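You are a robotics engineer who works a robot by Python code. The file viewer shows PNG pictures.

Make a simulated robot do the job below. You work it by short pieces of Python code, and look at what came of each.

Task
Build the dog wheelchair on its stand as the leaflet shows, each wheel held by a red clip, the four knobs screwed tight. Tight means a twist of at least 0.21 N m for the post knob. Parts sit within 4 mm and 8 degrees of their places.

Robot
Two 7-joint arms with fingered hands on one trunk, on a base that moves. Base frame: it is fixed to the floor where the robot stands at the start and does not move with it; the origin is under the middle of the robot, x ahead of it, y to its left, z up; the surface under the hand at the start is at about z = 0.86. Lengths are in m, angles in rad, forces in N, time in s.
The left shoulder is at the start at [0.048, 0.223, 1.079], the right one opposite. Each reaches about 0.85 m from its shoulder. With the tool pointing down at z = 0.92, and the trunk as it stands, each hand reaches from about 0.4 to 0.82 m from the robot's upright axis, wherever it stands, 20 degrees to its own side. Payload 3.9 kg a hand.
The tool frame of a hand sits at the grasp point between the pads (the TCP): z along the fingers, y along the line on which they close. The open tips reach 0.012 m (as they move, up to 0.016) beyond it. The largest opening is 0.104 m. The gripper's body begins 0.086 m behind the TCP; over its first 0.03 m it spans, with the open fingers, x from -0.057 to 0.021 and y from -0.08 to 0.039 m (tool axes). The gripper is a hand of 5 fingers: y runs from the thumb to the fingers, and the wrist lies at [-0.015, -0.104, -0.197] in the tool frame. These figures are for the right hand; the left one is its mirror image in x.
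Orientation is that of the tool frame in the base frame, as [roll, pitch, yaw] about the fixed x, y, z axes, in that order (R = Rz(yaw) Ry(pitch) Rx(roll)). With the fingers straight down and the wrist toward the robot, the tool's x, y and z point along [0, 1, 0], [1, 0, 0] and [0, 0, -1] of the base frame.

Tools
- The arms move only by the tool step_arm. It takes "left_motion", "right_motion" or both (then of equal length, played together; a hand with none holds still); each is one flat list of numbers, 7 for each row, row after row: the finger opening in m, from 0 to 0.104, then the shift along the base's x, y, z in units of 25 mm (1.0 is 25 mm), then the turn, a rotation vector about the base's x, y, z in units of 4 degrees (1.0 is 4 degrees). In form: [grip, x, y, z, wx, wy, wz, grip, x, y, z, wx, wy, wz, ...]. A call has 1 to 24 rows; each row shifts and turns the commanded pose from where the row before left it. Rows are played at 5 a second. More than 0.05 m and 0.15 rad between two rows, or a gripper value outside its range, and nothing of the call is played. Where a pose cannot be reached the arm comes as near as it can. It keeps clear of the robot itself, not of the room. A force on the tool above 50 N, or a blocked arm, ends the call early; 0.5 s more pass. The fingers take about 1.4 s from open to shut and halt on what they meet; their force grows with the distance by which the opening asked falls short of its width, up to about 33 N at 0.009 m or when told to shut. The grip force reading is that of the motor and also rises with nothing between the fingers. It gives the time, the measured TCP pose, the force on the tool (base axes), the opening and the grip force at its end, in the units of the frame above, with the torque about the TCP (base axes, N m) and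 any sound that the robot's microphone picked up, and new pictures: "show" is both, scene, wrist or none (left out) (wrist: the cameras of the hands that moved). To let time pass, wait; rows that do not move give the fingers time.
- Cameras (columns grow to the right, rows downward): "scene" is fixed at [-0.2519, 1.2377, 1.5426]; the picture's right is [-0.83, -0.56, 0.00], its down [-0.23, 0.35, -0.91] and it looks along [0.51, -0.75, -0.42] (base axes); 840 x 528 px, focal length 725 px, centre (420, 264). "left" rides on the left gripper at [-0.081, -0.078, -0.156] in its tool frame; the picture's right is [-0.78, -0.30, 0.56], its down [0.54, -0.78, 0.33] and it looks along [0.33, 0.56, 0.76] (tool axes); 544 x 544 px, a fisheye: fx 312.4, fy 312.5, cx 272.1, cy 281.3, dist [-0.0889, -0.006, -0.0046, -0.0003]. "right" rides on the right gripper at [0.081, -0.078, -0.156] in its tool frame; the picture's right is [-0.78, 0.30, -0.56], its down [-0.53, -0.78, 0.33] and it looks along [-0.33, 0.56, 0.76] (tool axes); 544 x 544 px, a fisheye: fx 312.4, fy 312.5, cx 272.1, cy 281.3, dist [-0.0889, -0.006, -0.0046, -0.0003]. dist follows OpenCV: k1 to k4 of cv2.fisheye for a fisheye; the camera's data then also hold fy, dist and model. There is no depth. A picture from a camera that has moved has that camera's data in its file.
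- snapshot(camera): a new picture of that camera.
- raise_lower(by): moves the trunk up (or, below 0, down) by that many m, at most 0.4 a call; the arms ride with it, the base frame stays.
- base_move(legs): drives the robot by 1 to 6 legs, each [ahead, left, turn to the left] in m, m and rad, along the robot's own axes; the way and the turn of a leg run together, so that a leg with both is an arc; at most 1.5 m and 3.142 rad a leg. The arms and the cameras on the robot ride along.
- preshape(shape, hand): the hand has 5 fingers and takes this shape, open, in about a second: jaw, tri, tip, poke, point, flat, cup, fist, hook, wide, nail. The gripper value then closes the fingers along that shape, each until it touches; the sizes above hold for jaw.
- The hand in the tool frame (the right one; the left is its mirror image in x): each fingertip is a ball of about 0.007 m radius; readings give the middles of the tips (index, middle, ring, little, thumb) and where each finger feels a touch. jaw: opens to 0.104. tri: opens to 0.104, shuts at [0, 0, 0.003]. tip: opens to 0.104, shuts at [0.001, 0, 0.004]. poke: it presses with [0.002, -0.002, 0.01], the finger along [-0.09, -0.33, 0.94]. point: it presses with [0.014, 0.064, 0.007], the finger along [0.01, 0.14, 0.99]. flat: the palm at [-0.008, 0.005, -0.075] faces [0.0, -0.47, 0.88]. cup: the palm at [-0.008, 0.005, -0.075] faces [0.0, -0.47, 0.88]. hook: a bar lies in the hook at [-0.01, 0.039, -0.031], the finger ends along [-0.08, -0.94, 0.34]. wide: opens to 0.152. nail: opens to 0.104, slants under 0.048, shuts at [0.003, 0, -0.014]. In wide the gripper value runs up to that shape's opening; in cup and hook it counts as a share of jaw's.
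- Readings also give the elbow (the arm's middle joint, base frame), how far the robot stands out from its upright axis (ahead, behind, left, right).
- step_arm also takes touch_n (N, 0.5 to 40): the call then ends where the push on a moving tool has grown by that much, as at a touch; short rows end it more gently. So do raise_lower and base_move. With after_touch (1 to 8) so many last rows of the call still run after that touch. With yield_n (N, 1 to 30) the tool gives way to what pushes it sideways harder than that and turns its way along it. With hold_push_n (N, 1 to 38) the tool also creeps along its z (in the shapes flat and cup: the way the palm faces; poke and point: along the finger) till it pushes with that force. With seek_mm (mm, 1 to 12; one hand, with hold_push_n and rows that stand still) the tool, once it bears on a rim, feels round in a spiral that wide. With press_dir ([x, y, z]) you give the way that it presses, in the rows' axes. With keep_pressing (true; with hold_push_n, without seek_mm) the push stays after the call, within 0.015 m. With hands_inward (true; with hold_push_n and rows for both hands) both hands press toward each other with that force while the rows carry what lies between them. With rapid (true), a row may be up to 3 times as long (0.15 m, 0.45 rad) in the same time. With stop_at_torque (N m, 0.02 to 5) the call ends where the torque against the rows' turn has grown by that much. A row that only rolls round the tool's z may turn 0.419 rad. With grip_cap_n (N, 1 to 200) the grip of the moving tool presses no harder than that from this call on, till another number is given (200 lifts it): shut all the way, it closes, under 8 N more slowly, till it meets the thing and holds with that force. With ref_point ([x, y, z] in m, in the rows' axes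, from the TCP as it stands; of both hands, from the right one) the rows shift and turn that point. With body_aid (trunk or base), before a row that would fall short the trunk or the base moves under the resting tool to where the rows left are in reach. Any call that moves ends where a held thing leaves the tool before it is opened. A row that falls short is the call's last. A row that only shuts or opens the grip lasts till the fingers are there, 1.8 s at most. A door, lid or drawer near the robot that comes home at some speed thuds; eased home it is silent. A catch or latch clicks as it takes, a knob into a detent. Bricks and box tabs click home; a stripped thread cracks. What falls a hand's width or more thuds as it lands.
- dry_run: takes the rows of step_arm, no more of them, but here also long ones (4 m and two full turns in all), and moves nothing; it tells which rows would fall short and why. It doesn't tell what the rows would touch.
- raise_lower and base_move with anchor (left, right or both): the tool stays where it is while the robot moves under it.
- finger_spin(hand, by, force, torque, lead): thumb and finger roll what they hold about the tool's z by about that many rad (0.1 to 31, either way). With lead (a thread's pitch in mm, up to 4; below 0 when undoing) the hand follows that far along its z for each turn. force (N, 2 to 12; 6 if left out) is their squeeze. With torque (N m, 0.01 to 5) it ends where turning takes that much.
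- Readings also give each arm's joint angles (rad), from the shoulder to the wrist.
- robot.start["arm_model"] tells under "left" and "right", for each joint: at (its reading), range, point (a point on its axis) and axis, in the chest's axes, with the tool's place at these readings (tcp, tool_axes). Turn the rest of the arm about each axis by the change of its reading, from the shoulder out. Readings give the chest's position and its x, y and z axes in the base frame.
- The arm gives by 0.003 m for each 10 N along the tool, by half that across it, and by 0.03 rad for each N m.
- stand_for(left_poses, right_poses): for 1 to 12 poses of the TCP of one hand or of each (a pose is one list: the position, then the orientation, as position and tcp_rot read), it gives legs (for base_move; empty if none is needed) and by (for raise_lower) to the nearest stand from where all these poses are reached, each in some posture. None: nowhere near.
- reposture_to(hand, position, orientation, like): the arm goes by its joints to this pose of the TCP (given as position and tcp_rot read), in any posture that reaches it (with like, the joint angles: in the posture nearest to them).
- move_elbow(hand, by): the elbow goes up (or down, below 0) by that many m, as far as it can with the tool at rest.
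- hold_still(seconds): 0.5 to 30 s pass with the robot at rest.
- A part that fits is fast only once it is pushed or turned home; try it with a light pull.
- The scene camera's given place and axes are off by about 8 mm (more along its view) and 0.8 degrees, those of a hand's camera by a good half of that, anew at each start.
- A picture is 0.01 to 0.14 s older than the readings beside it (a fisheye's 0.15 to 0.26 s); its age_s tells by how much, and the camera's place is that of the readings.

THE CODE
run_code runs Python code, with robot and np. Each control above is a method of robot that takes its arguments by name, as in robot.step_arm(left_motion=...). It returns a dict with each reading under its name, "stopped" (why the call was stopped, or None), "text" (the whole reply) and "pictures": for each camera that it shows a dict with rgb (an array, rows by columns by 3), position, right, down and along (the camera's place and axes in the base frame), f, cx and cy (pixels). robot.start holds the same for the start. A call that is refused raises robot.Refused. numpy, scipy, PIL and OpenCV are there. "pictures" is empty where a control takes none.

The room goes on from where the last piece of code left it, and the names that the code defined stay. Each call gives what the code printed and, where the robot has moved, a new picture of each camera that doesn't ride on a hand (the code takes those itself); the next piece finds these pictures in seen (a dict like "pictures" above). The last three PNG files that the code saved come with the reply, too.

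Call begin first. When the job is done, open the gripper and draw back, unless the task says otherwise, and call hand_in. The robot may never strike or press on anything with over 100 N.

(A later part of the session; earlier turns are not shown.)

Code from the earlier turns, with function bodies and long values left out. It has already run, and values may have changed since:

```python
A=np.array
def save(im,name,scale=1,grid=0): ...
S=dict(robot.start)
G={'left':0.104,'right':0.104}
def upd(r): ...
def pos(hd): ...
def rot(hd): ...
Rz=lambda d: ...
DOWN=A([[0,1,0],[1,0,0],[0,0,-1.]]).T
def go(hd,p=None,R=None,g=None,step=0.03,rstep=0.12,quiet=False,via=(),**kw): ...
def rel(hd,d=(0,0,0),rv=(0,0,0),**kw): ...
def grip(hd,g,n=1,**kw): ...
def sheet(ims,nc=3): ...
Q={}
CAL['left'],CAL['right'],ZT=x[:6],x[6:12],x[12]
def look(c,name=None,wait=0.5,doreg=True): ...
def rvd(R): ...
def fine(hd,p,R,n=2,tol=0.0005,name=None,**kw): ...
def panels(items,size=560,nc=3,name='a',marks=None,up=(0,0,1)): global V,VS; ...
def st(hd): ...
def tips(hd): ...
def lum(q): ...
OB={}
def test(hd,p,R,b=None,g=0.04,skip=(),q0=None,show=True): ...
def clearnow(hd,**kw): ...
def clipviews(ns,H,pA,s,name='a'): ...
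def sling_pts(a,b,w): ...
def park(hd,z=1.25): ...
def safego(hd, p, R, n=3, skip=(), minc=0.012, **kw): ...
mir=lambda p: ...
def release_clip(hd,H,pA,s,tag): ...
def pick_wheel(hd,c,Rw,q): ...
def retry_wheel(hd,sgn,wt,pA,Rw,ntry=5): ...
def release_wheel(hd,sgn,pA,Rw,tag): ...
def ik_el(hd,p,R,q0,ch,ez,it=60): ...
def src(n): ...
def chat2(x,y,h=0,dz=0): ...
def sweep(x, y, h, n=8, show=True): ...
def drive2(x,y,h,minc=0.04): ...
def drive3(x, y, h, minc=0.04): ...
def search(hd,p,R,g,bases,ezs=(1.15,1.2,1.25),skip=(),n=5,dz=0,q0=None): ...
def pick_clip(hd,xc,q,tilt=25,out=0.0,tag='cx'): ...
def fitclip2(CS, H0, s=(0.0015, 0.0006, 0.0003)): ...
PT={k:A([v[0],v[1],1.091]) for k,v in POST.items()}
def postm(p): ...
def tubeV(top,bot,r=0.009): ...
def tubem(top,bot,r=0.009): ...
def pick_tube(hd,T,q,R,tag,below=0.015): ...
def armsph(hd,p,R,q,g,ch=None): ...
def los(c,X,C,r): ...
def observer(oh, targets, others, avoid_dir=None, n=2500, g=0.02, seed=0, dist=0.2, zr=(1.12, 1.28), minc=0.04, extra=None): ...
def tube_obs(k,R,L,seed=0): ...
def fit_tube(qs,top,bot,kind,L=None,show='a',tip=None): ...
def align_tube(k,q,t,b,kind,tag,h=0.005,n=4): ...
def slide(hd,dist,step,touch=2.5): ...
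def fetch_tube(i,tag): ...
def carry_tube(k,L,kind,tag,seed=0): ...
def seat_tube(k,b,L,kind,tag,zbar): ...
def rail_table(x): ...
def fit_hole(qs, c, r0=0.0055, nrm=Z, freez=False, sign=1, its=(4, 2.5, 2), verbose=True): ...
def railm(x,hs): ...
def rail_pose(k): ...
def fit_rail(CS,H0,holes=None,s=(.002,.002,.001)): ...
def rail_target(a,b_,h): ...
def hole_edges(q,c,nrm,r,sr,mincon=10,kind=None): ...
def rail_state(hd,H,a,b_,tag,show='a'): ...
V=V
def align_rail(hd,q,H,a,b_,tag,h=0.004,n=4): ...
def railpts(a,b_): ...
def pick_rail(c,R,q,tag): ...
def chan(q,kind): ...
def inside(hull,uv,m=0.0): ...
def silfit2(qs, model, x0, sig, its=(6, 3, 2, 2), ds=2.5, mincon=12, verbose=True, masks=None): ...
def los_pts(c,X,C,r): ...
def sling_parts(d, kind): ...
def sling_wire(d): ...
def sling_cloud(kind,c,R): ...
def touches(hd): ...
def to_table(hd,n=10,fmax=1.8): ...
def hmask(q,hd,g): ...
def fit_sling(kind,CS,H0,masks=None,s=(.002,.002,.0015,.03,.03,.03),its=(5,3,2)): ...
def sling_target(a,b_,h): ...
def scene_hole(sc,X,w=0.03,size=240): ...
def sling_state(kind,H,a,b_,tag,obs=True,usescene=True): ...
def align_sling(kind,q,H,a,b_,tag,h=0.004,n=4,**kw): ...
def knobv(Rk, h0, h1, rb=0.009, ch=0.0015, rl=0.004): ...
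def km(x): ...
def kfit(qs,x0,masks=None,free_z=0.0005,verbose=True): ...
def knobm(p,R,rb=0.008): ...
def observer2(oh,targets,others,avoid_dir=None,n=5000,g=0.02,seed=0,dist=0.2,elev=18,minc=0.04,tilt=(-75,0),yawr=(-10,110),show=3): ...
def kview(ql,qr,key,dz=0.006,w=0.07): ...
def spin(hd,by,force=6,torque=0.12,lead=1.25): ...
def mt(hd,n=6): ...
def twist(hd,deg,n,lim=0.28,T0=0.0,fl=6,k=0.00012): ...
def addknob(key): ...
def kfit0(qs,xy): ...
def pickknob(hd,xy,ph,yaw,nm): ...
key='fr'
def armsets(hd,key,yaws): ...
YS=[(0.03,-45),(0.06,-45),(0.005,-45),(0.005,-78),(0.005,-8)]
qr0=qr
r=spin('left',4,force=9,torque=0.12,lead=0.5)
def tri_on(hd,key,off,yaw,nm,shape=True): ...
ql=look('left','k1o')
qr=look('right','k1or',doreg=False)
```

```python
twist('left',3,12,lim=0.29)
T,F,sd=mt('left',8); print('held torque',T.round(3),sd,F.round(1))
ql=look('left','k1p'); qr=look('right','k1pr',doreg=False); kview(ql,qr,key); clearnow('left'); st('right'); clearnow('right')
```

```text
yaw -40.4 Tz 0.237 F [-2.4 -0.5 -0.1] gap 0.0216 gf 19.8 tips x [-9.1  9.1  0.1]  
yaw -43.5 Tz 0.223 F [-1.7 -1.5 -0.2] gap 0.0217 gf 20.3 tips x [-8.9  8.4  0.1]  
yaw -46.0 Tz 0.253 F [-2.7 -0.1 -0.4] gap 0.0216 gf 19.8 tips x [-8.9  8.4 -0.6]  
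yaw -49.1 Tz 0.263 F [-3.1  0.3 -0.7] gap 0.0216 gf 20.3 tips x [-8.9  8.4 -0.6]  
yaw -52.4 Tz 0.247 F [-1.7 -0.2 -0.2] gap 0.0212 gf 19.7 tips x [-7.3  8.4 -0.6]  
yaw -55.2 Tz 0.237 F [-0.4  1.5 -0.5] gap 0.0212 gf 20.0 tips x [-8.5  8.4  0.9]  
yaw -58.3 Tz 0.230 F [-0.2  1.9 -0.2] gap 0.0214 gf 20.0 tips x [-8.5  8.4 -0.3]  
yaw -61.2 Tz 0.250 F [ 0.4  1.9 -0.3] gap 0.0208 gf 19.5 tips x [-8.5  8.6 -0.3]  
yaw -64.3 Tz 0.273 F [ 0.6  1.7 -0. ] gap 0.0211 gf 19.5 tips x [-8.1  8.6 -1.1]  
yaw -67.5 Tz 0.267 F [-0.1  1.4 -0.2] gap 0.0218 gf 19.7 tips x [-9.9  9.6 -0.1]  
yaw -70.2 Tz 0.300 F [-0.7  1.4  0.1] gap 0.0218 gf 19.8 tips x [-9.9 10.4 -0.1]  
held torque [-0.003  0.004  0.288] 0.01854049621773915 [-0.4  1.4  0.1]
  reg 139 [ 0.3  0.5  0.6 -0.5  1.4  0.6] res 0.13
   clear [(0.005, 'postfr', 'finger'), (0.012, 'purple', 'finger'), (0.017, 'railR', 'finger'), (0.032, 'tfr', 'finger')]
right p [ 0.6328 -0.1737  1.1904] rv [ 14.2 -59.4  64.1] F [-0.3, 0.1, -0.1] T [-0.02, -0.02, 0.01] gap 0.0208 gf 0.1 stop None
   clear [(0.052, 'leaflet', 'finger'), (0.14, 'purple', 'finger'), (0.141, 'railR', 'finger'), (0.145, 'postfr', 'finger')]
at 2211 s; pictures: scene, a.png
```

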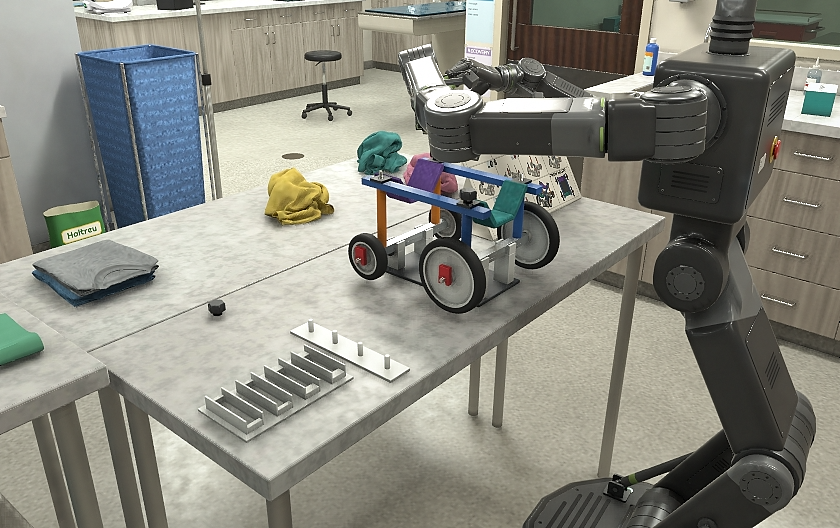

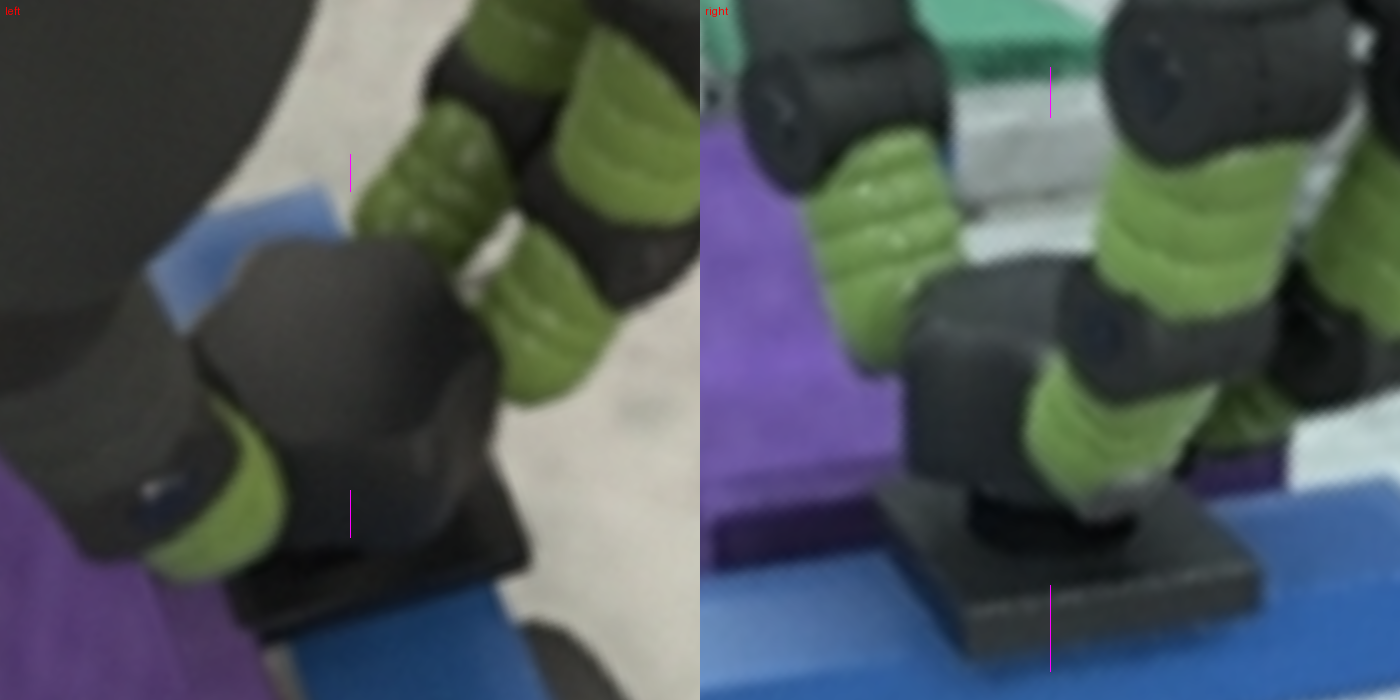

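```python
def release(hd):
    rel(hd,[0,0,0],[0,0,3],quiet=True)
    grip(hd,0.048,8)
    T0,F,sd=mt(hd,5); print('free torque',T0.round(3),F.round(1))
    r=rel(hd,[0,0,0.04],step=0.008,touch_n=4); assert not r['stopped']
release('left'); addknob('fr')
ql=look('left','k1q'); qr=look('right','k1qr',doreg=False); kview(ql,qr,key)
safego('right',pos('right')+[-0.05,-0.06,0.10],rot('right'),n=2)
park('right',1.28)
safego('left',[0.55,0.15,1.22],Rz(-30)@DOWN,n=3)
r=robot.preshape(shape='tip',hand='left'); upd(r); G['left']=S['left_finger_gap']; grip('left',0.042,7)
p3=A([0.762,0.4415,ZT+0.0225])
for yw in(-45,-15,0):
    print('yaw',yw); search('left',p3,Rz(yw)@DOWN,0.042,[(0.03,0.28,0),(0.08,0.28,0),(0.1,0.3,0),(0.1,0.25,10),(0.08,0.3,15),(0.05,0.35,0),(0.1,0.38,0)],ezs=(1.1,1.2),skip=('knob3',),n=3)
```

```text
left p [ 0.5836 -0.0602  1.1027] rv [ -0.1  -0.1 -67.9] F [0.5, -0.4, 0.0] T [0.0, 0.01, 0.02] gap 0.0475 gf 0.0 stop None
free torque [-0.006  0.008  0.018] [-0.   0.1  0.1]
left p [ 0.5837 -0.0608  1.1431] rv [ -0.1  -0.1 -67.9] F [0.0, -0.4, -0.2] T [0.0, -0.01, 0.03] gap 0.0475 gf 0.1 stop None
  reg 192 [-0.3  0.2  1.   0.1  1.  -0.4] res 0.13
right p [ 0.5823 -0.2383  1.2902] rv [ 14.3 -59.4  64.2] F [0.4, 0.4, -1.1] T [0.0, 0.04, 0.0] gap 0.0208 gf 0.1 stop None
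   elbow [0.2381, -0.511, 1.1511] [ 0.94  0.81 -0.4   1.61  2.05 -0.86 -1.06] [(0.159, 'leaflet', 'finger'), (0.214, 'table', 'upper'), (0.233, 'Kfr', 'finger'), (0.251, 'postfr', 'finger')]
right parked [ 0.4411 -0.3402  1.2796] elbow [0.1535, -0.588, 1.2634] None
left p [0.5491 0.1508 1.2205] rv [ -0.1  -0.2 -29.9] F [0.6, -0.2, 0.6] T [0.01, 0.02, -0.01] gap 0.0475 gf 0.0 stop None
   elbow [0.2545, 0.4053, 1.3038] [ 1.69  0.86 -1.27  1.63  1.52 -1.32  0.26] [(0.119, 'postfl', 'finger'), (0.13, 'purple', 'finger'), (0.135, 'railL', 'finger'), (0.15, 'tfl', 'finger')]
left p [0.5492 0.1507 1.2205] rv [ -0.1  -0.2 -29.9] F [-0.1, 0.2, -0.4] T [0.02, 0.0, 0.03] gap 0.0413 gf 0.1 stop None
yaw -45
hand [(0.009, 'table', 'finger'), (0.182, 'rack', 'cam'), (0.244, 'cf', 'cam'), (0.251, 'axles', 'cam')]
   (0.163, 0.51, 0.1, 0.3, 0, [0.4, 0.56, 1.12], [1.04, 0.14, -0.57, 0.54, 1.0, -0.99, -0.78], [(0.163, 'rack', 'upper'), (0.304, 'cn', 'upper')])
   (0.172, 0.42, 0.1, 0.38, 0, [0.41, 0.6, 1.13], [1.09, 0.01, -0.71, 0.45, 1.01, -0.9, -0.66], [(0.172, 'rack', 'fore')])
   (0.2, 0.42, 0.1, 0.38, 0, [0.43, 0.61, 1.19], [1.35, 0.07, -2.03, 0.45, 2.35, -0.61, -0.71], [])
yaw -15
hand [(0.009, 'table', 'finger'), (0.188, 'rack', 'wrist'), (0.192, 'cf', 'cam'), (0.199, 'wfl', 'cam')]
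   (0.2, 0.68, 0.1, 0.3, 0, [0.42, 0.61, 1.2], [1.36, 0.33, -1.89, 0.88, 1.32, -0.55, 0.54], [])
   (0.145, 0.66, 0.1, 0.3, 0, [0.38, 0.59, 1.1], [0.97, 0.25, -0.87, 0.88, 0.69, -0.91, 0.2], [(0.145, 'rack', 'upper')])
   (0.2, 0.62, 0.08, 0.28, 0, [0.4, 0.58, 1.2], [1.37, 0.28, -1.95, 0.7, 1.59, -0.51, 0.29], [])
yaw 0
hand [(0.009, 'table', 'finger'), (0.176, 'cf', 'cam'), (0.18, 'wfl', 'cam'), (0.186, 'rack', 'wrist')]
   (0.2, 0.68, 0.1, 0.3, 0, [0.42, 0.6, 1.2], [1.36, 0.3, -1.89, 0.92, 1.05, -0.69, 1.0], [])
   (0.2, 0.64, 0.08, 0.28, 0, [0.41, 0.57, 1.2], [1.37, 0.26, -1.93, 0.76, 1.22, -0.63, 0.84], [])
   (0.145, 0.64, 0.1, 0.3, 0, [0.38, 0.59, 1.1], [0.97, 0.24, -0.93, 0.92, 0.49, -0.99, 0.61], [(0.145, 'rack', 'upper')])
at 2235 s; pictures: scene, a.png
```

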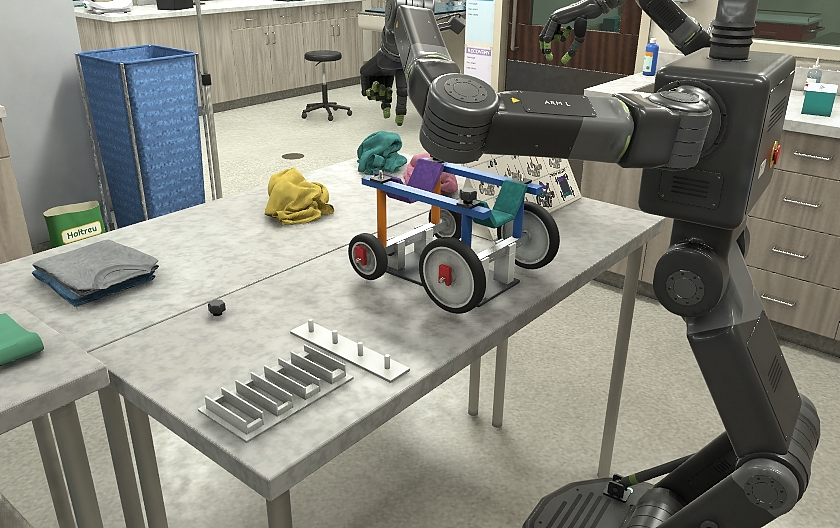

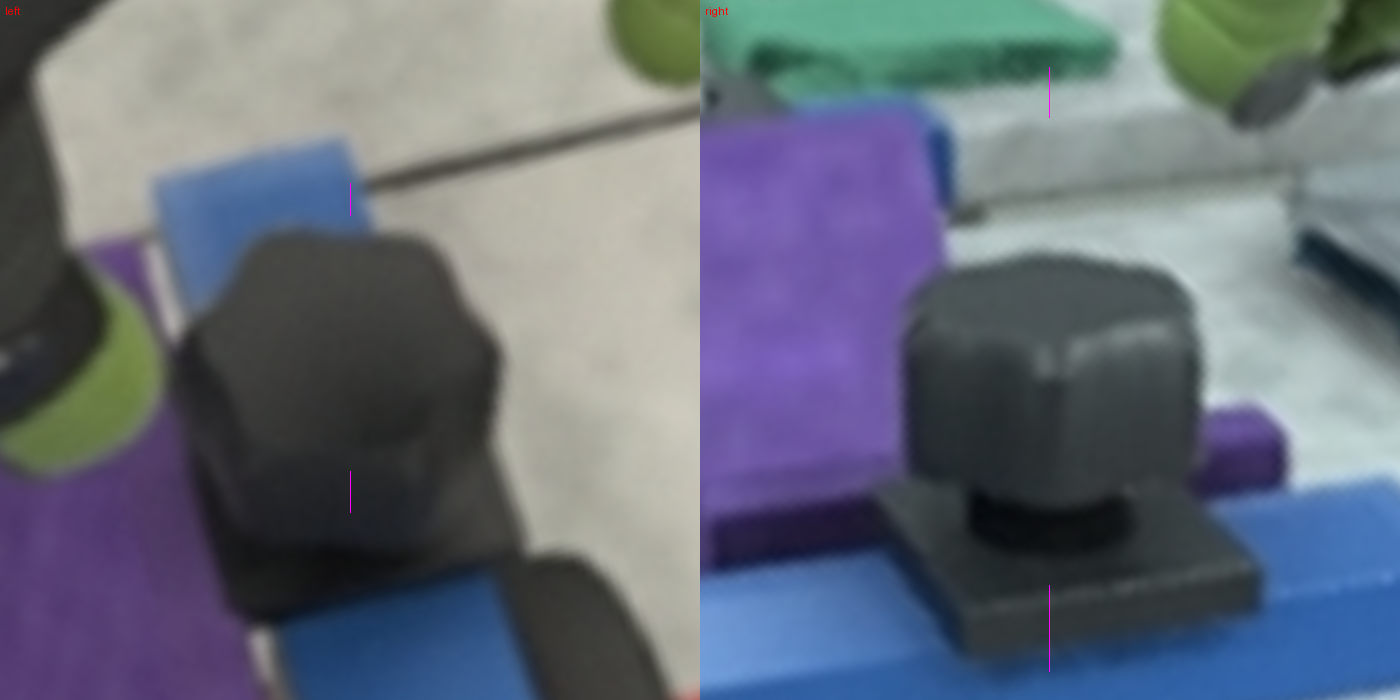

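```python
drive2(0.085,0.28,0)
st('left'); st('right'); clearnow('left'); clearnow('right'); print(S['stands out'],S['chest position'])
for yw in(-40,-15,5):
    e,m,c=test('left',p3,Rz(yw)@DOWN,None,0.042,skip=('knob3',),show=False); print(yw,round(e,4),round(m,2),c[:4])
```

```text
{'left': ((0.121, 'postfl', 'finger'), [0.02, -0.06, 0.0]), 'right': ((0.179, 'Kfr', 'finger'), [0.08, 0.23, 0.0])}
base [0.0878, 0.2854, -0.004] None
left p [0.6149 0.4856 1.222 ] rv [ -0.2  -0.2 -31. ] F [-0.7, 0.2, -0.3] T [0.02, -0.02, 0.0] gap 0.0413 gf 0.1 stop None
right p [ 0.4973 -0.0017  1.2782] rv [  2.4 -11.8  23.8] F [0.6, 0.0, -0.3] T [0.0, 0.01, 0.02] gap 0.0208 gf 0.1 stop None
   clear [(0.34, 'rack', 'finger'), (0.342, 'knob3', 'finger'), (0.351, 'table', 'finger'), (0.358, 'purple', 'finger')]
   clear [(0.183, 'Kfr', 'finger'), (0.197, 'railR', 'finger'), (0.198, 'purple', 'finger'), (0.2, 'postfr', 'finger')]
[0.58, 0.306, 0.531, 0.61] [0.0574, 0.2846, 1.2709]
-40 0.0 0.36 [(0.009, 'table', 'finger'), (0.182, 'rack', 'fore'), (0.235, 'cf', 'cam'), (0.242, 'axles', 'cam')]
-15 0.0 0.72 [(0.009, 'table', 'finger'), (0.176, 'rack', 'fore'), (0.192, 'cf', 'cam'), (0.199, 'wfl', 'cam')]
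5 0.0 0.69 [(0.009, 'table', 'finger'), (0.173, 'cf', 'cam'), (0.176, 'rack', 'fore'), (0.176, 'wfl', 'cam')]
at 2237 s; pictures: scene
```

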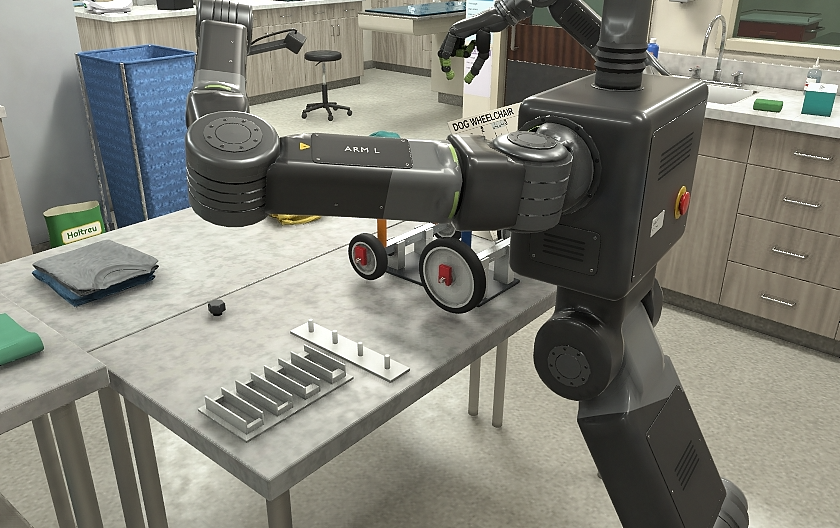

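```python
Rk=Rz(-12)@DOWN
safego('left',p3+[0,0,0.05],Rk,n=3,skip=('knob3',))
q=look('left','k3a')
xm,res=kfit0([q],[0.762,0.4415])
panels([(q,[0.762,0.4415,0.872],0.06),(q,[0.762,0.4415,0.9],0.25)],size=600,nc=2,marks=knobm([res[0][0],res[0][1],ZT],Rz(res[0][2]))); save(sheet(V,2),'a'); st('right')
```

```text
left p [0.7623 0.4421 0.9298] rv [ -0.1   0.2 -12.1] F [0.1, 0.1, 0.0] T [-0.02, 0.02, 0.0] gap 0.0411 gf 0.1 stop None
   elbow [0.3959, 0.6165, 1.1869] [ 1.28  0.39 -1.48  0.92  1.1  -0.79  0.46] [(0.059, 'table', 'finger'), (0.211, 'rack', 'hand'), (0.216, 'cf', 'cam'), (0.217, 'wfl', 'cam')]
  reg 155 [-0.4  0.6  0.7  0.8 -0.4 -0.8] res 0.11
[[  0.7598   0.4404 -23.1312  -0.    ]
 [  0.7598   0.4404  36.341   -0.    ]
 [  0.7598   0.4404  36.3866  -0.    ]]
right p [ 0.499  -0.0009  1.2798] rv [  2.3 -11.8  23.7] F [-0.7, -0.1, -0.4] T [0.0, 0.0, -0.01] gap 0.0208 gf 0.0 stop None
at 2242 s; pictures: scene, a.png
```

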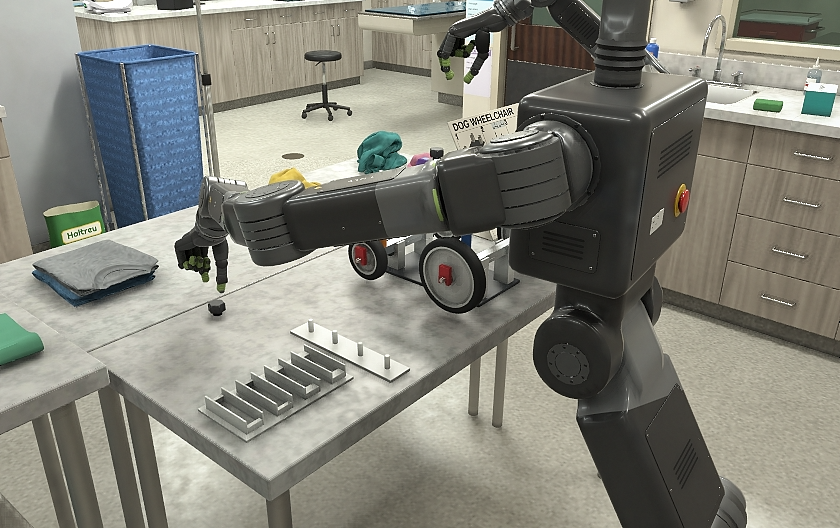

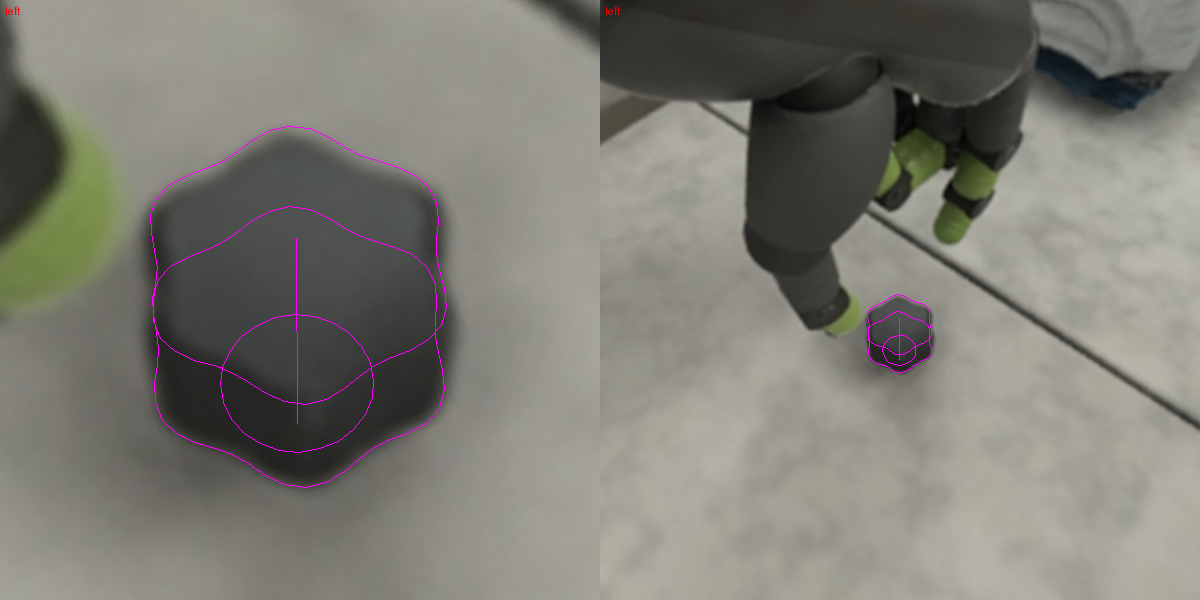

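```python
v0=pickknob('left',[0.7600,0.4405],36.3,6.3,'k3b')
save(sheet([v0],1),'a')
```

```text
left p [0.7589 0.4391 0.8816] rv [0.5 0.  5.9] F [0.6, 0.3, -1.0] T [0.02, -0.01, -0.05] gap 0.0411 gf 0.0 stop None
fit [0.7602, 0.4387, 35.5996, -0.0] n [71] med 0.24
  knob-TCP mm [ 1.7 -0.2 -0. ] tool [-0.4  1.6  0. ]
fit [0.7588, 0.4378, 36.8663, -0.0001] n [69] med 0.33
  knob-TCP mm [-1.3 -0.9  0.5] tool [-0.7 -1.4 -0.5]
fit [0.7599, 0.4398, 36.6338, -0.0] n [79] med 0.31
  knob-TCP mm [ 1.5  1.7 -1.5] tool [1.5 1.7 1.5]
at 2248 s; pictures: scene, a.png
```

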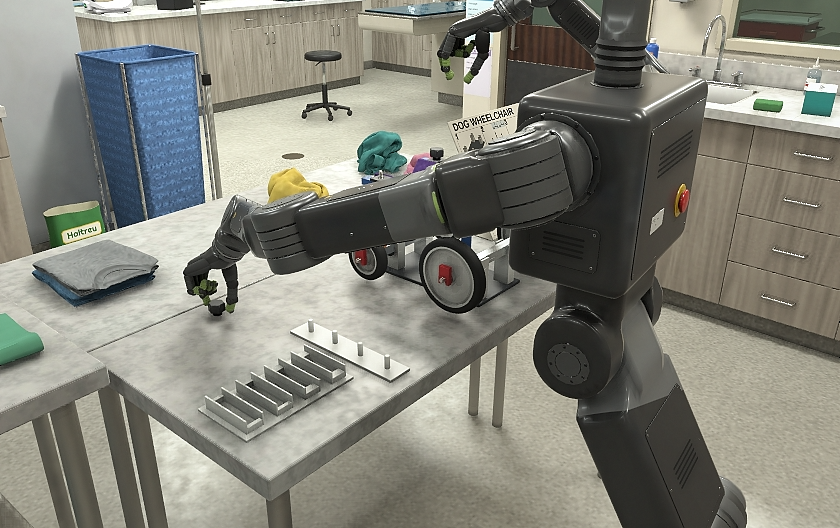

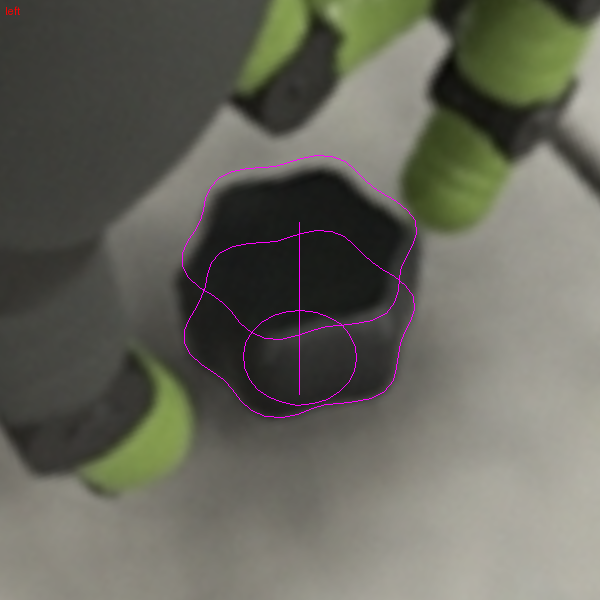

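```python
R=Rz(6.3)@DOWN
q=look('left','k3c'); x=kfit([q],[0.7598,0.4404,36.3],free_z=0.0001)
q=fine('left',A([x[0],x[1],ZT+0.0225]),R,n=3,name='k3c',tol=0.0006)
panels([(Q['k1b'],Q['k1b']['TP']-[0,0,0.007],0.08),(q,q['TP']-[0,0,0.007],0.08)],size=450,nc=2); V0=list(V)
grip('left',0.0,7,grip_cap_n=9); tips('left')
rel('left',[0,0,0.03],step=0.008)
q=look('left','k3d',doreg=False); tips('left')
panels([(Q['k1d'],Q['k1d']['TP']-[0,0,0.007],0.08),(q,q['TP']-[0,0,0.007],0.08)],size=450,nc=2); save(sheet(V0+V,2),'a')
OB.pop('knob3',None);
```

```text
reg 73 [ 0.2  0.1  0.4 -0.6 -0.8 -1.2] res 0.10
fit [0.7601, 0.4401, 36.0634, -0.0] n [91] med 0.36
  reg 73 [ 0.1  0.1  0.5 -0.7 -0.7 -1.1] res 0.10
  err mm [ 1.6  1.8 -1.8] deg [-0.38  0.    0.38]
  reg 71 [-0.1  0.6  0.9 -0.5 -1.1 -1.3] res 0.09
  err mm [ 0.4 -0.1 -0.2] deg [ 0.29 -0.22 -0.11]
left p [0.7604 0.4408 0.8804] rv [-0.2  0.3  6.4] F [0.7, 0.1, 1.1] T [0.01, -0.01, -0.02] gap 0.0265 gf 8.8 stop None
   tips [[-0.0005, 0.0185, 0.0041], [0.0094, -0.0021, -0.0592], [-0.0006, -0.0222, 0.0027]] touch [[0.0009, 0.0151, 0.0034], [0.001, -0.017, 0.0032]]
left p [0.7603 0.4403 0.9115] rv [-0.2  0.3  6.5] F [0.1, -0.4, -0.4] T [-0.06, 0.02, -0.03] gap 0.0265 gf 9.2 stop None
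   tips [[-0.0005, 0.0185, 0.0041], [0.0094, -0.0021, -0.0592], [-0.0006, -0.0222, 0.0027]] touch [[0.0006, 0.0152, 0.0045], [0.0011, -0.0182, 0.0028]]
at 2254 s; pictures: scene, a.png
```

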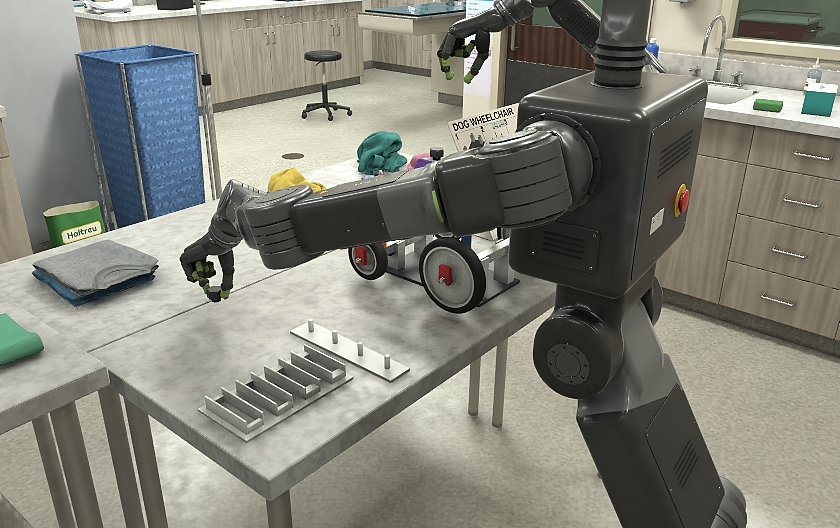

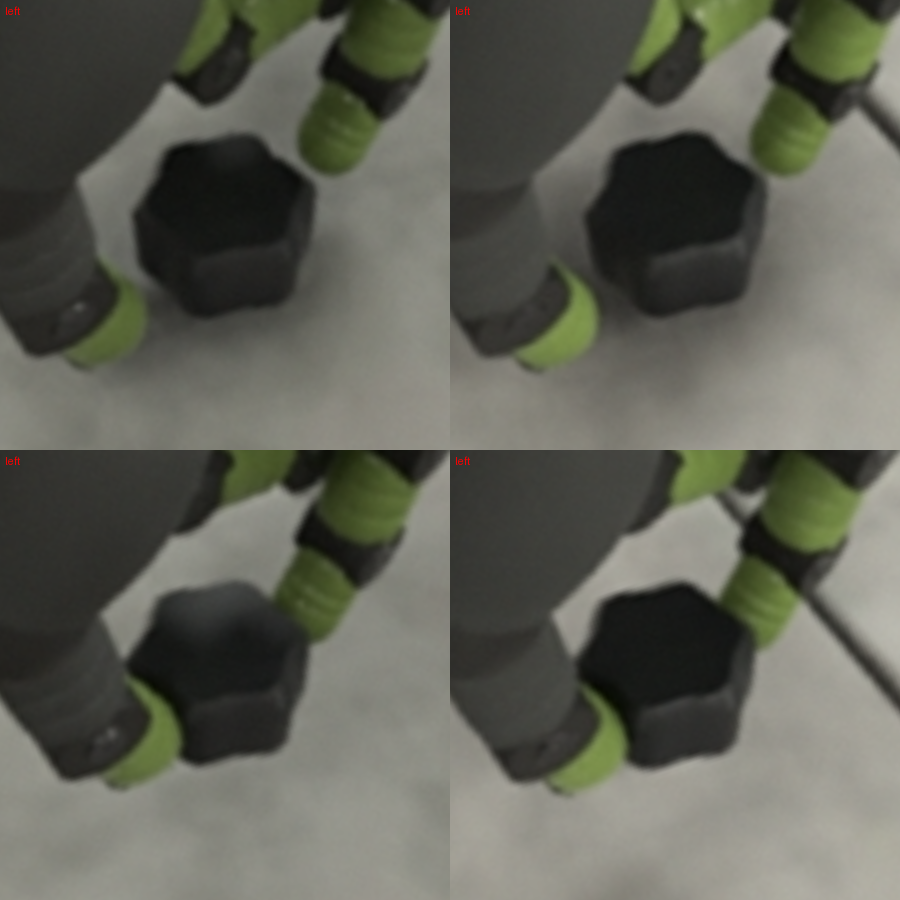

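```python
safego('left',[0.70,0.44,1.05],Rz(-10)@DOWN,n=1)
safego('left',[0.62,0.42,1.2],Rz(-35)@DOWN,n=2)
drive2(0.05,0.06,0)
key='fl'; Rn=Rz(-45)@DOWN
safego('left',PT[key]+[0,0,0.0225+0.05],Rn,n=2)
for z,yw in YS:
    e,m,c=test('left',PT[key]+[0,0,z],Rz(yw)@DOWN,None,0.028,skip=('post'+key,'t'+key),show=False); print(z,yw,round(e,4),round(m,2),[x for x in c if x[2]!='finger'][:2])
sets=armsets('left',key,YS)
obs_=observer2('right',[PT[key],PT[key]+[0,0,0.008],PT[key]-[0,0,0.010]],sets,avoid_dir=[1,0,0],n=8000,show=5)
```

```text
left p [0.6982 0.4393 1.0482] rv [  0.1  -0.2 -10.1] F [-0.3, 0.1, 0.7] T [0.0, 0.0, -0.03] gap 0.0259 gf 4.3 stop None
   elbow [0.378, 0.6837, 1.2368] [ 1.44  0.61 -1.45  1.44  1.03 -1.1   0.75] [(0.179, 'table', 'finger'), (0.236, 'rack', 'finger'), (0.246, 'purple', 'cam'), (0.25, 'postfl', 'cam')]
left p [0.6217 0.4189 1.1982] rv [ -0.1  -0.  -35.2] F [-0.5, 0.3, 0.0] T [-0.01, 0.01, -0.01] gap 0.0277 gf 4.9 stop None
   elbow [0.3597, 0.7099, 1.2937] [ 1.62  0.71 -1.27  1.63  1.43 -1.29  0.32] [(0.298, 'purple', 'finger'), (0.302, 'postfl', 'finger'), (0.303, 'railL', 'finger'), (0.31, 'tfl', 'finger')]
{'left': ((0.117, 'postfl', 'finger'), [0.05, 0.06, 0.0]), 'right': ((0.179, 'Kfr', 'finger'), [0.08, 0.22, 0.0])}
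base [0.0471, 0.0568, 0.004] None
left p [0.6037 0.1207 1.1658] rv [  0.1  -0.3 -45.1] F [-0.5, 0.5, -0.5] T [0.02, 0.0, 0.01] gap 0.0274 gf 3.4 stop None
   elbow [0.3543, 0.4301, 1.279] [ 1.56  0.52 -1.28  1.48  1.43 -1.22  0.16] [(0.061, 'postfl', 'finger'), (0.075, 'purple', 'finger'), (0.08, 'railL', 'finger'), (0.094, 'tfl', 'finger')]
0.03 -45 0.0 0.86 [(0.17, 'Knl', 'hand'), (0.186, 'postnl', 'hand')]
0.06 -45 0.0 0.82 [(0.27, 'postnr', 'cam'), (0.324, 'rack', 'upper')]
0.005 -45 0.0 0.89 [(0.154, 'Knl', 'cam'), (0.166, 'teal', 'hand')]
0.005 -78 0.0 0.74 [(0.167, 'Knl', 'cam'), (0.184, 'postnl', 'cam')]
0.005 -8 0.0 0.71 [(0.151, 'Knl', 'hand'), (0.153, 'teal', 'hand')]
observer right [0.689 0.037 1.072] [  6. -26.  80.] cam-target [-0.03 -0.19  0.08] score 0.87 273 elbow [ 0.36 -0.23  1.17] mar 0.66 [(0.042, 'purple', 'hand'), (0.045, 'railR', 'hand')]
observer right [0.733 0.011 1.095] [  6. -34.  81.] cam-target [ 0.   -0.22  0.08] score 0.82 273 elbow [ 0.38 -0.2   1.21] mar 0.42 [(0.055, 'leaflet', 'wrist'), (0.057, 'Kfr', 'cam')]
observer right [0.7   0.007 1.069] [  3. -21.  73.] cam-target [-0.03 -0.2   0.08] score 0.80 273 elbow [ 0.36 -0.25  1.18] mar 0.71 [(0.04, 'railR', 'hand'), (0.043, 'purple', 'hand')]
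observer right [0.698 0.017 1.077] [  6. -24.  71.] cam-target [-0.04 -0.19  0.09] score 0.79 273 elbow [ 0.36 -0.25  1.17] mar 0.73 [(0.042, 'purple', 'hand'), (0.042, 'railR', 'hand')]
observer right [ 0.716 -0.024  1.068] [-19. -26.  92.] cam-target [-0.02 -0.23  0.07] score 0.78 273 elbow [ 0.37 -0.26  1.2 ] mar 0.73 [(0.055, 'railR', 'hand'), (0.057, 'Kfr', 'cam')]
at 2263 s; pictures: scene
```

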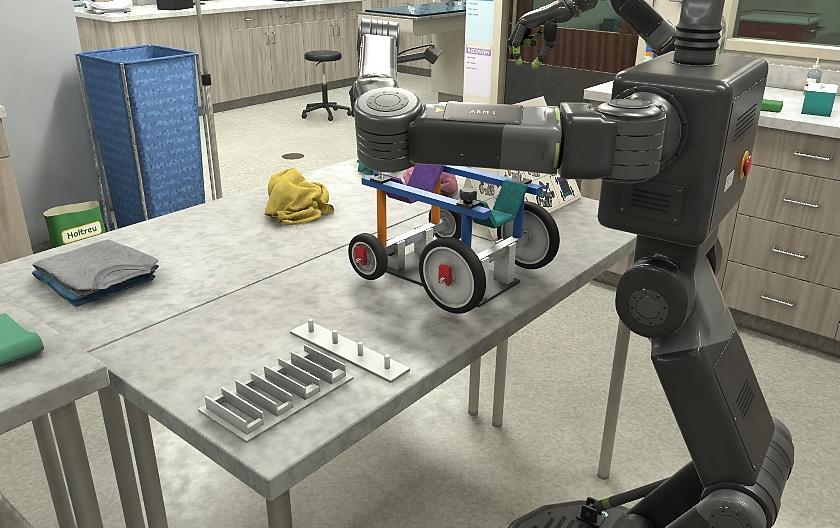

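```python
q=look('left','k3e'); grip('left',0.0,5,grip_cap_n=9); q2=look('left','k3e2')
panels([(Q['k3d'],Q['k3d']['TP']-[0,0,0.007],0.08),(q,q['TP']-[0,0,0.007],0.08),(q2,q2['TP']-[0,0,0.007],0.08)],size=450,nc=3); save(sheet(V,3),'a')
obs_=observer2('right',[PT[key],PT[key]+[0,0,0.008],PT[key]-[0,0,0.010]],sets,avoid_dir=[1,0,0],n=10000,show=6,minc=0.06,elev=24,seed=3)
```

```text
reg 312 [ 0.8 -0.1  1.2  1.2  2.2 -0.3] res 0.18
left p [0.6044 0.1198 1.1642] rv [  0.1  -0.3 -45.1] F [-0.6, -0.2, -0.1] T [-0.01, 0.0, 0.02] gap 0.0274 gf 3.5 stop None
  reg 313 [ 0.5 -0.   1.4  1.1  2.1 -0.2] res 0.19
observer right [ 0.708 -0.     1.13 ] [-18. -36.  86.] cam-target [-0.04 -0.21  0.1 ] score 0.79 162 elbow [ 0.36 -0.28  1.2 ] mar 0.82 [(0.079, 'Kfr', 'hand'), (0.085, 'purple', 'hand')]
observer right [0.723 0.041 1.171] [ 14. -54.  87.] cam-target [ 0.01 -0.23  0.1 ] score 0.78 162 elbow [ 0.38 -0.18  1.22] mar 0.31 [(0.069, 'leaflet', 'wrist'), (0.07, 'Kfr', 'cam')]
observer right [0.709 0.014 1.131] [  9. -36.  68.] cam-target [-0.04 -0.2   0.11] score 0.76 162 elbow [ 0.35 -0.27  1.16] mar 0.76 [(0.074, 'Kfr', 'hand'), (0.074, 'leaflet', 'wrist')]
observer right [0.678 0.025 1.178] [  2. -54.  69.] cam-target [-0.08 -0.2   0.1 ] score 0.76 162 elbow [ 0.32 -0.3   1.14] mar 0.87 [(0.076, 'Kfr', 'hand'), (0.092, 'purple', 'hand')]
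observer right [0.709 0.007 1.091] [-14. -18.  89.] cam-target [-0.02 -0.19  0.11] score 0.75 162 elbow [ 0.38 -0.22  1.23] mar 0.63 [(0.073, 'purple', 'hand'), (0.073, 'railR', 'finger')]
observer right [0.714 0.044 1.158] [ 10. -44.  85.] cam-target [-0.01 -0.21  0.11] score 0.74 162 elbow [ 0.38 -0.21  1.2 ] mar 0.56 [(0.081, 'Kfr', 'cam'), (0.088, 'leaflet', 'fore')]
at 2265 s; pictures: scene, a.png
```

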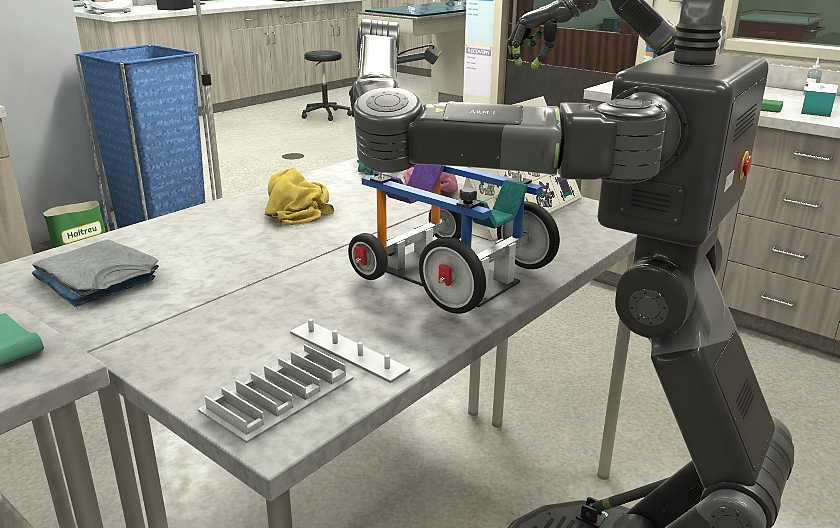

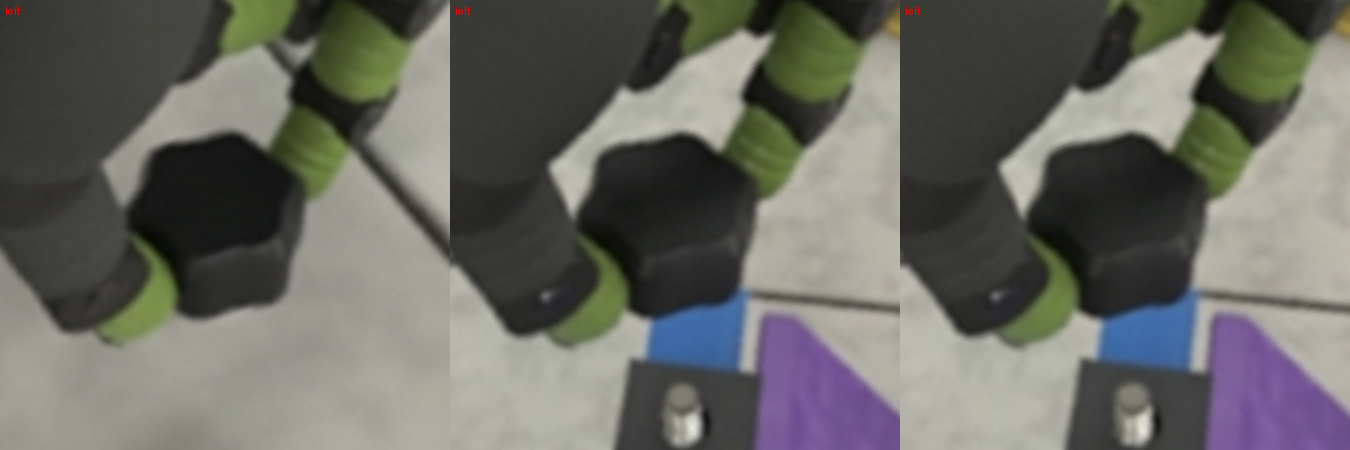

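```python
po,Ro=obs_[0]
safego('right',po+[-0.05,-0.07,0.13],Ro,n=3,minc=0.03)
safego('right',po,Ro,n=2,minc=0.03)
pn=PT[key]+[-0.0003,-0.0004,0.0225+0.007]
go('left',pn+[0,0,0.012],Rn,step=0.008,quiet=True)
ql=look('left','k3f')
rel('left',pn-ql['TP'],rvd(Rn@ql['TR'].T),step=0.004,touch_n=3,quiet=True)
ql=fine('left',pn,Rn,n=2,name='k3f'); qr=look('right','k3fr')
kview(ql,qr,key); print(S['left_elbow']); clearnow('left'); st('left')
```

```text
right p [ 0.6577 -0.0717  1.2587] rv [-17.9 -36.   85.9] F [0.6, 0.0, -0.2] T [0.0, -0.02, 0.03] gap 0.0208 gf 0.1 stop None
   elbow [0.3373, -0.3313, 1.2384] [ 1.38  0.58 -0.77  1.34  1.62 -1.25 -1.13] [(0.156, 'Kfr', 'finger'), (0.171, 'leaflet', 'finger'), (0.173, 'postfr', 'finger'), (0.176, 'purple', 'finger')]
right p [ 0.7052 -0.0003  1.1295] rv [-18.5 -35.6  85.7] F [-0.2, 0.0, 0.2] T [-0.01, -0.02, 0.0] gap 0.0208 gf 0.1 stop None
   elbow [0.3558, -0.2733, 1.1826] [ 1.23  0.39 -0.86  1.17  1.5  -1.03 -1.26] [(0.079, 'Kfr', 'hand'), (0.085, 'purple', 'hand'), (0.086, 'railR', 'finger'), (0.096, 'postfr', 'hand')]
  reg 187 [ 0.3  0.4  0.9  1.3  1.6 -0.1] res 0.18
  reg 205 [-0.6  0.5  0.4  0.8 -0.1  0.1] res 0.18
  err mm [2.  0.9 0.2] deg [-0.5  -0.22  0.04]
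  reg 222 [ 0.3 -0.2  0.3  0.9 -0.7 -0.1] res 0.18
  err mm [-1.  -0.6 -0.7] deg [0.14 0.16 0.07]
  reg 214 [-0.6  0.5  0.4  0.5  0.2  0. ] res 0.19
  err mm [-0.2 -0.5  0.8] deg [0.12 0.14 0.08]
  reg 176 [-0.8 -0.1 -1.1  2.6 -2.1  1.7] res 0.11
[0.351, 0.432, 1.2528]
   clear [(0.022, 'postfl', 'finger'), (0.031, 'purple', 'finger'), (0.036, 'railL', 'finger'), (0.051, 'tfl', 'finger')]
left p [0.6039 0.1184 1.1213] rv [ -0.1  -0.2 -45.1] F [0.3, -0.5, -0.9] T [0.01, -0.01, 0.03] gap 0.0254 gf 3.8 stop None
at 2279 s; pictures: scene, a.png
```

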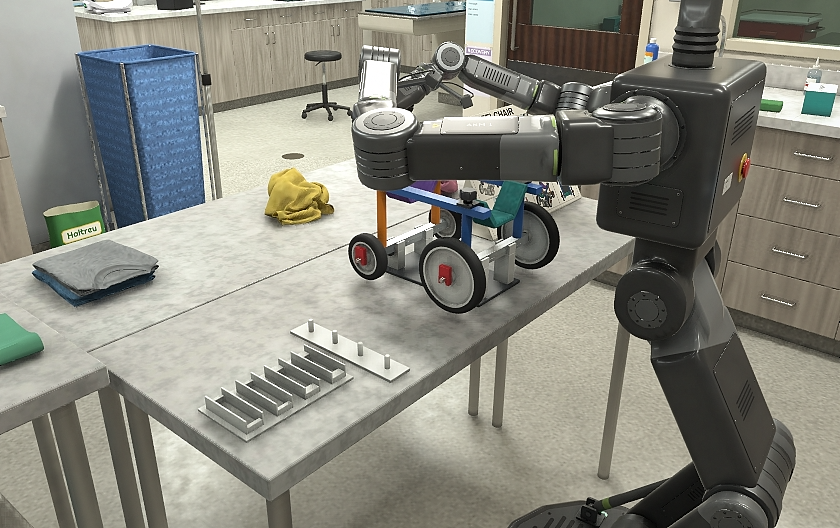

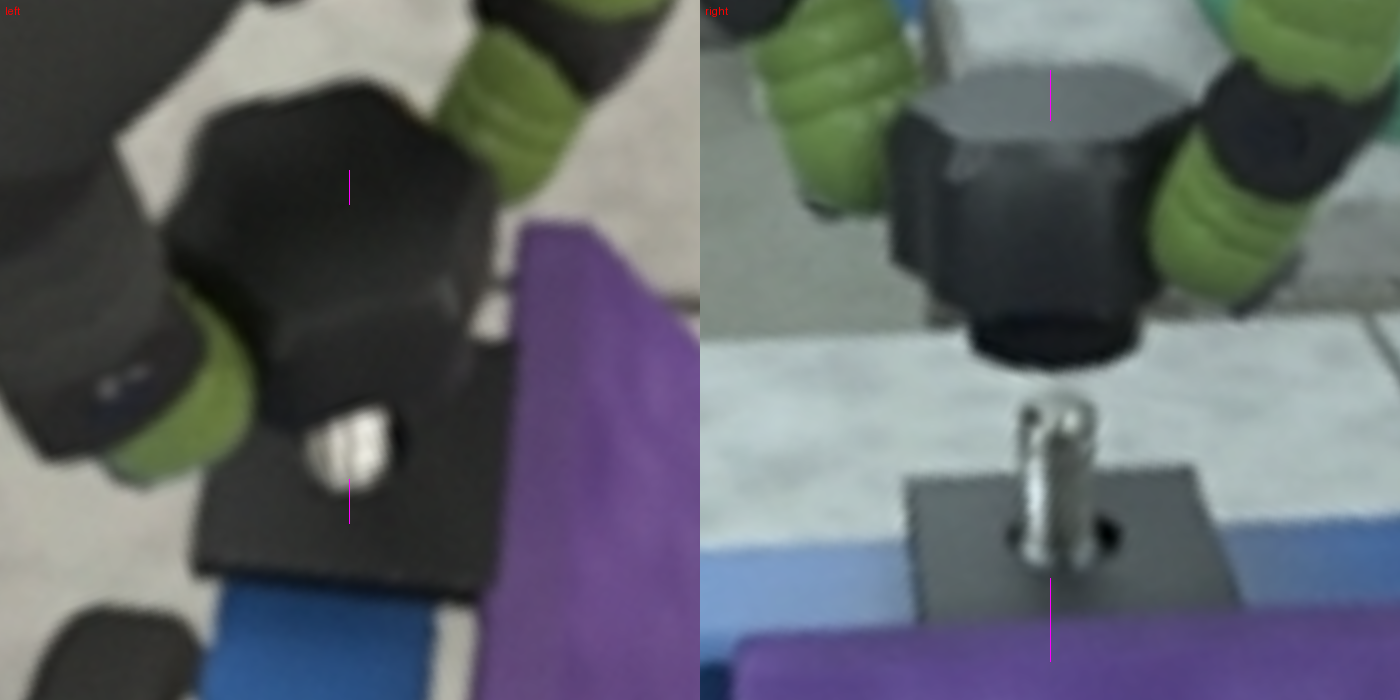

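```python
pn=ql['TP']+[0.0,-0.0017,-0.002]
rel('left',pn-ql['TP'],step=0.002,touch_n=3,quiet=True)
ql=fine('left',pn,Rn,n=2,name='k3g'); qr=look('right','k3gr')
kview(ql,qr,key)
```

```text
reg 207 [ 0.5 -0.5  0.7  0.7  0.1 -0. ] res 0.17
  err mm [-0.1  0.2 -0.6] deg [0.12 0.13 0.09]
  reg 209 [-0.1 -0.2  0.8  0.1  0.3  0.3] res 0.16
  err mm [ 0.3 -0.2 -0.3] deg [-0.32 -0.22  0.09]
  reg 198 [ 0.2 -0.4  1.  -0.1  0.9  0.7] res 0.17
  err mm [-0.3  0.6 -0.1] deg [0.12 0.04 0.09]
  reg 177 [-0.8 -0.1 -1.1  2.6 -1.7  2. ] res 0.13
at 2283 s; pictures: scene, a.png
```

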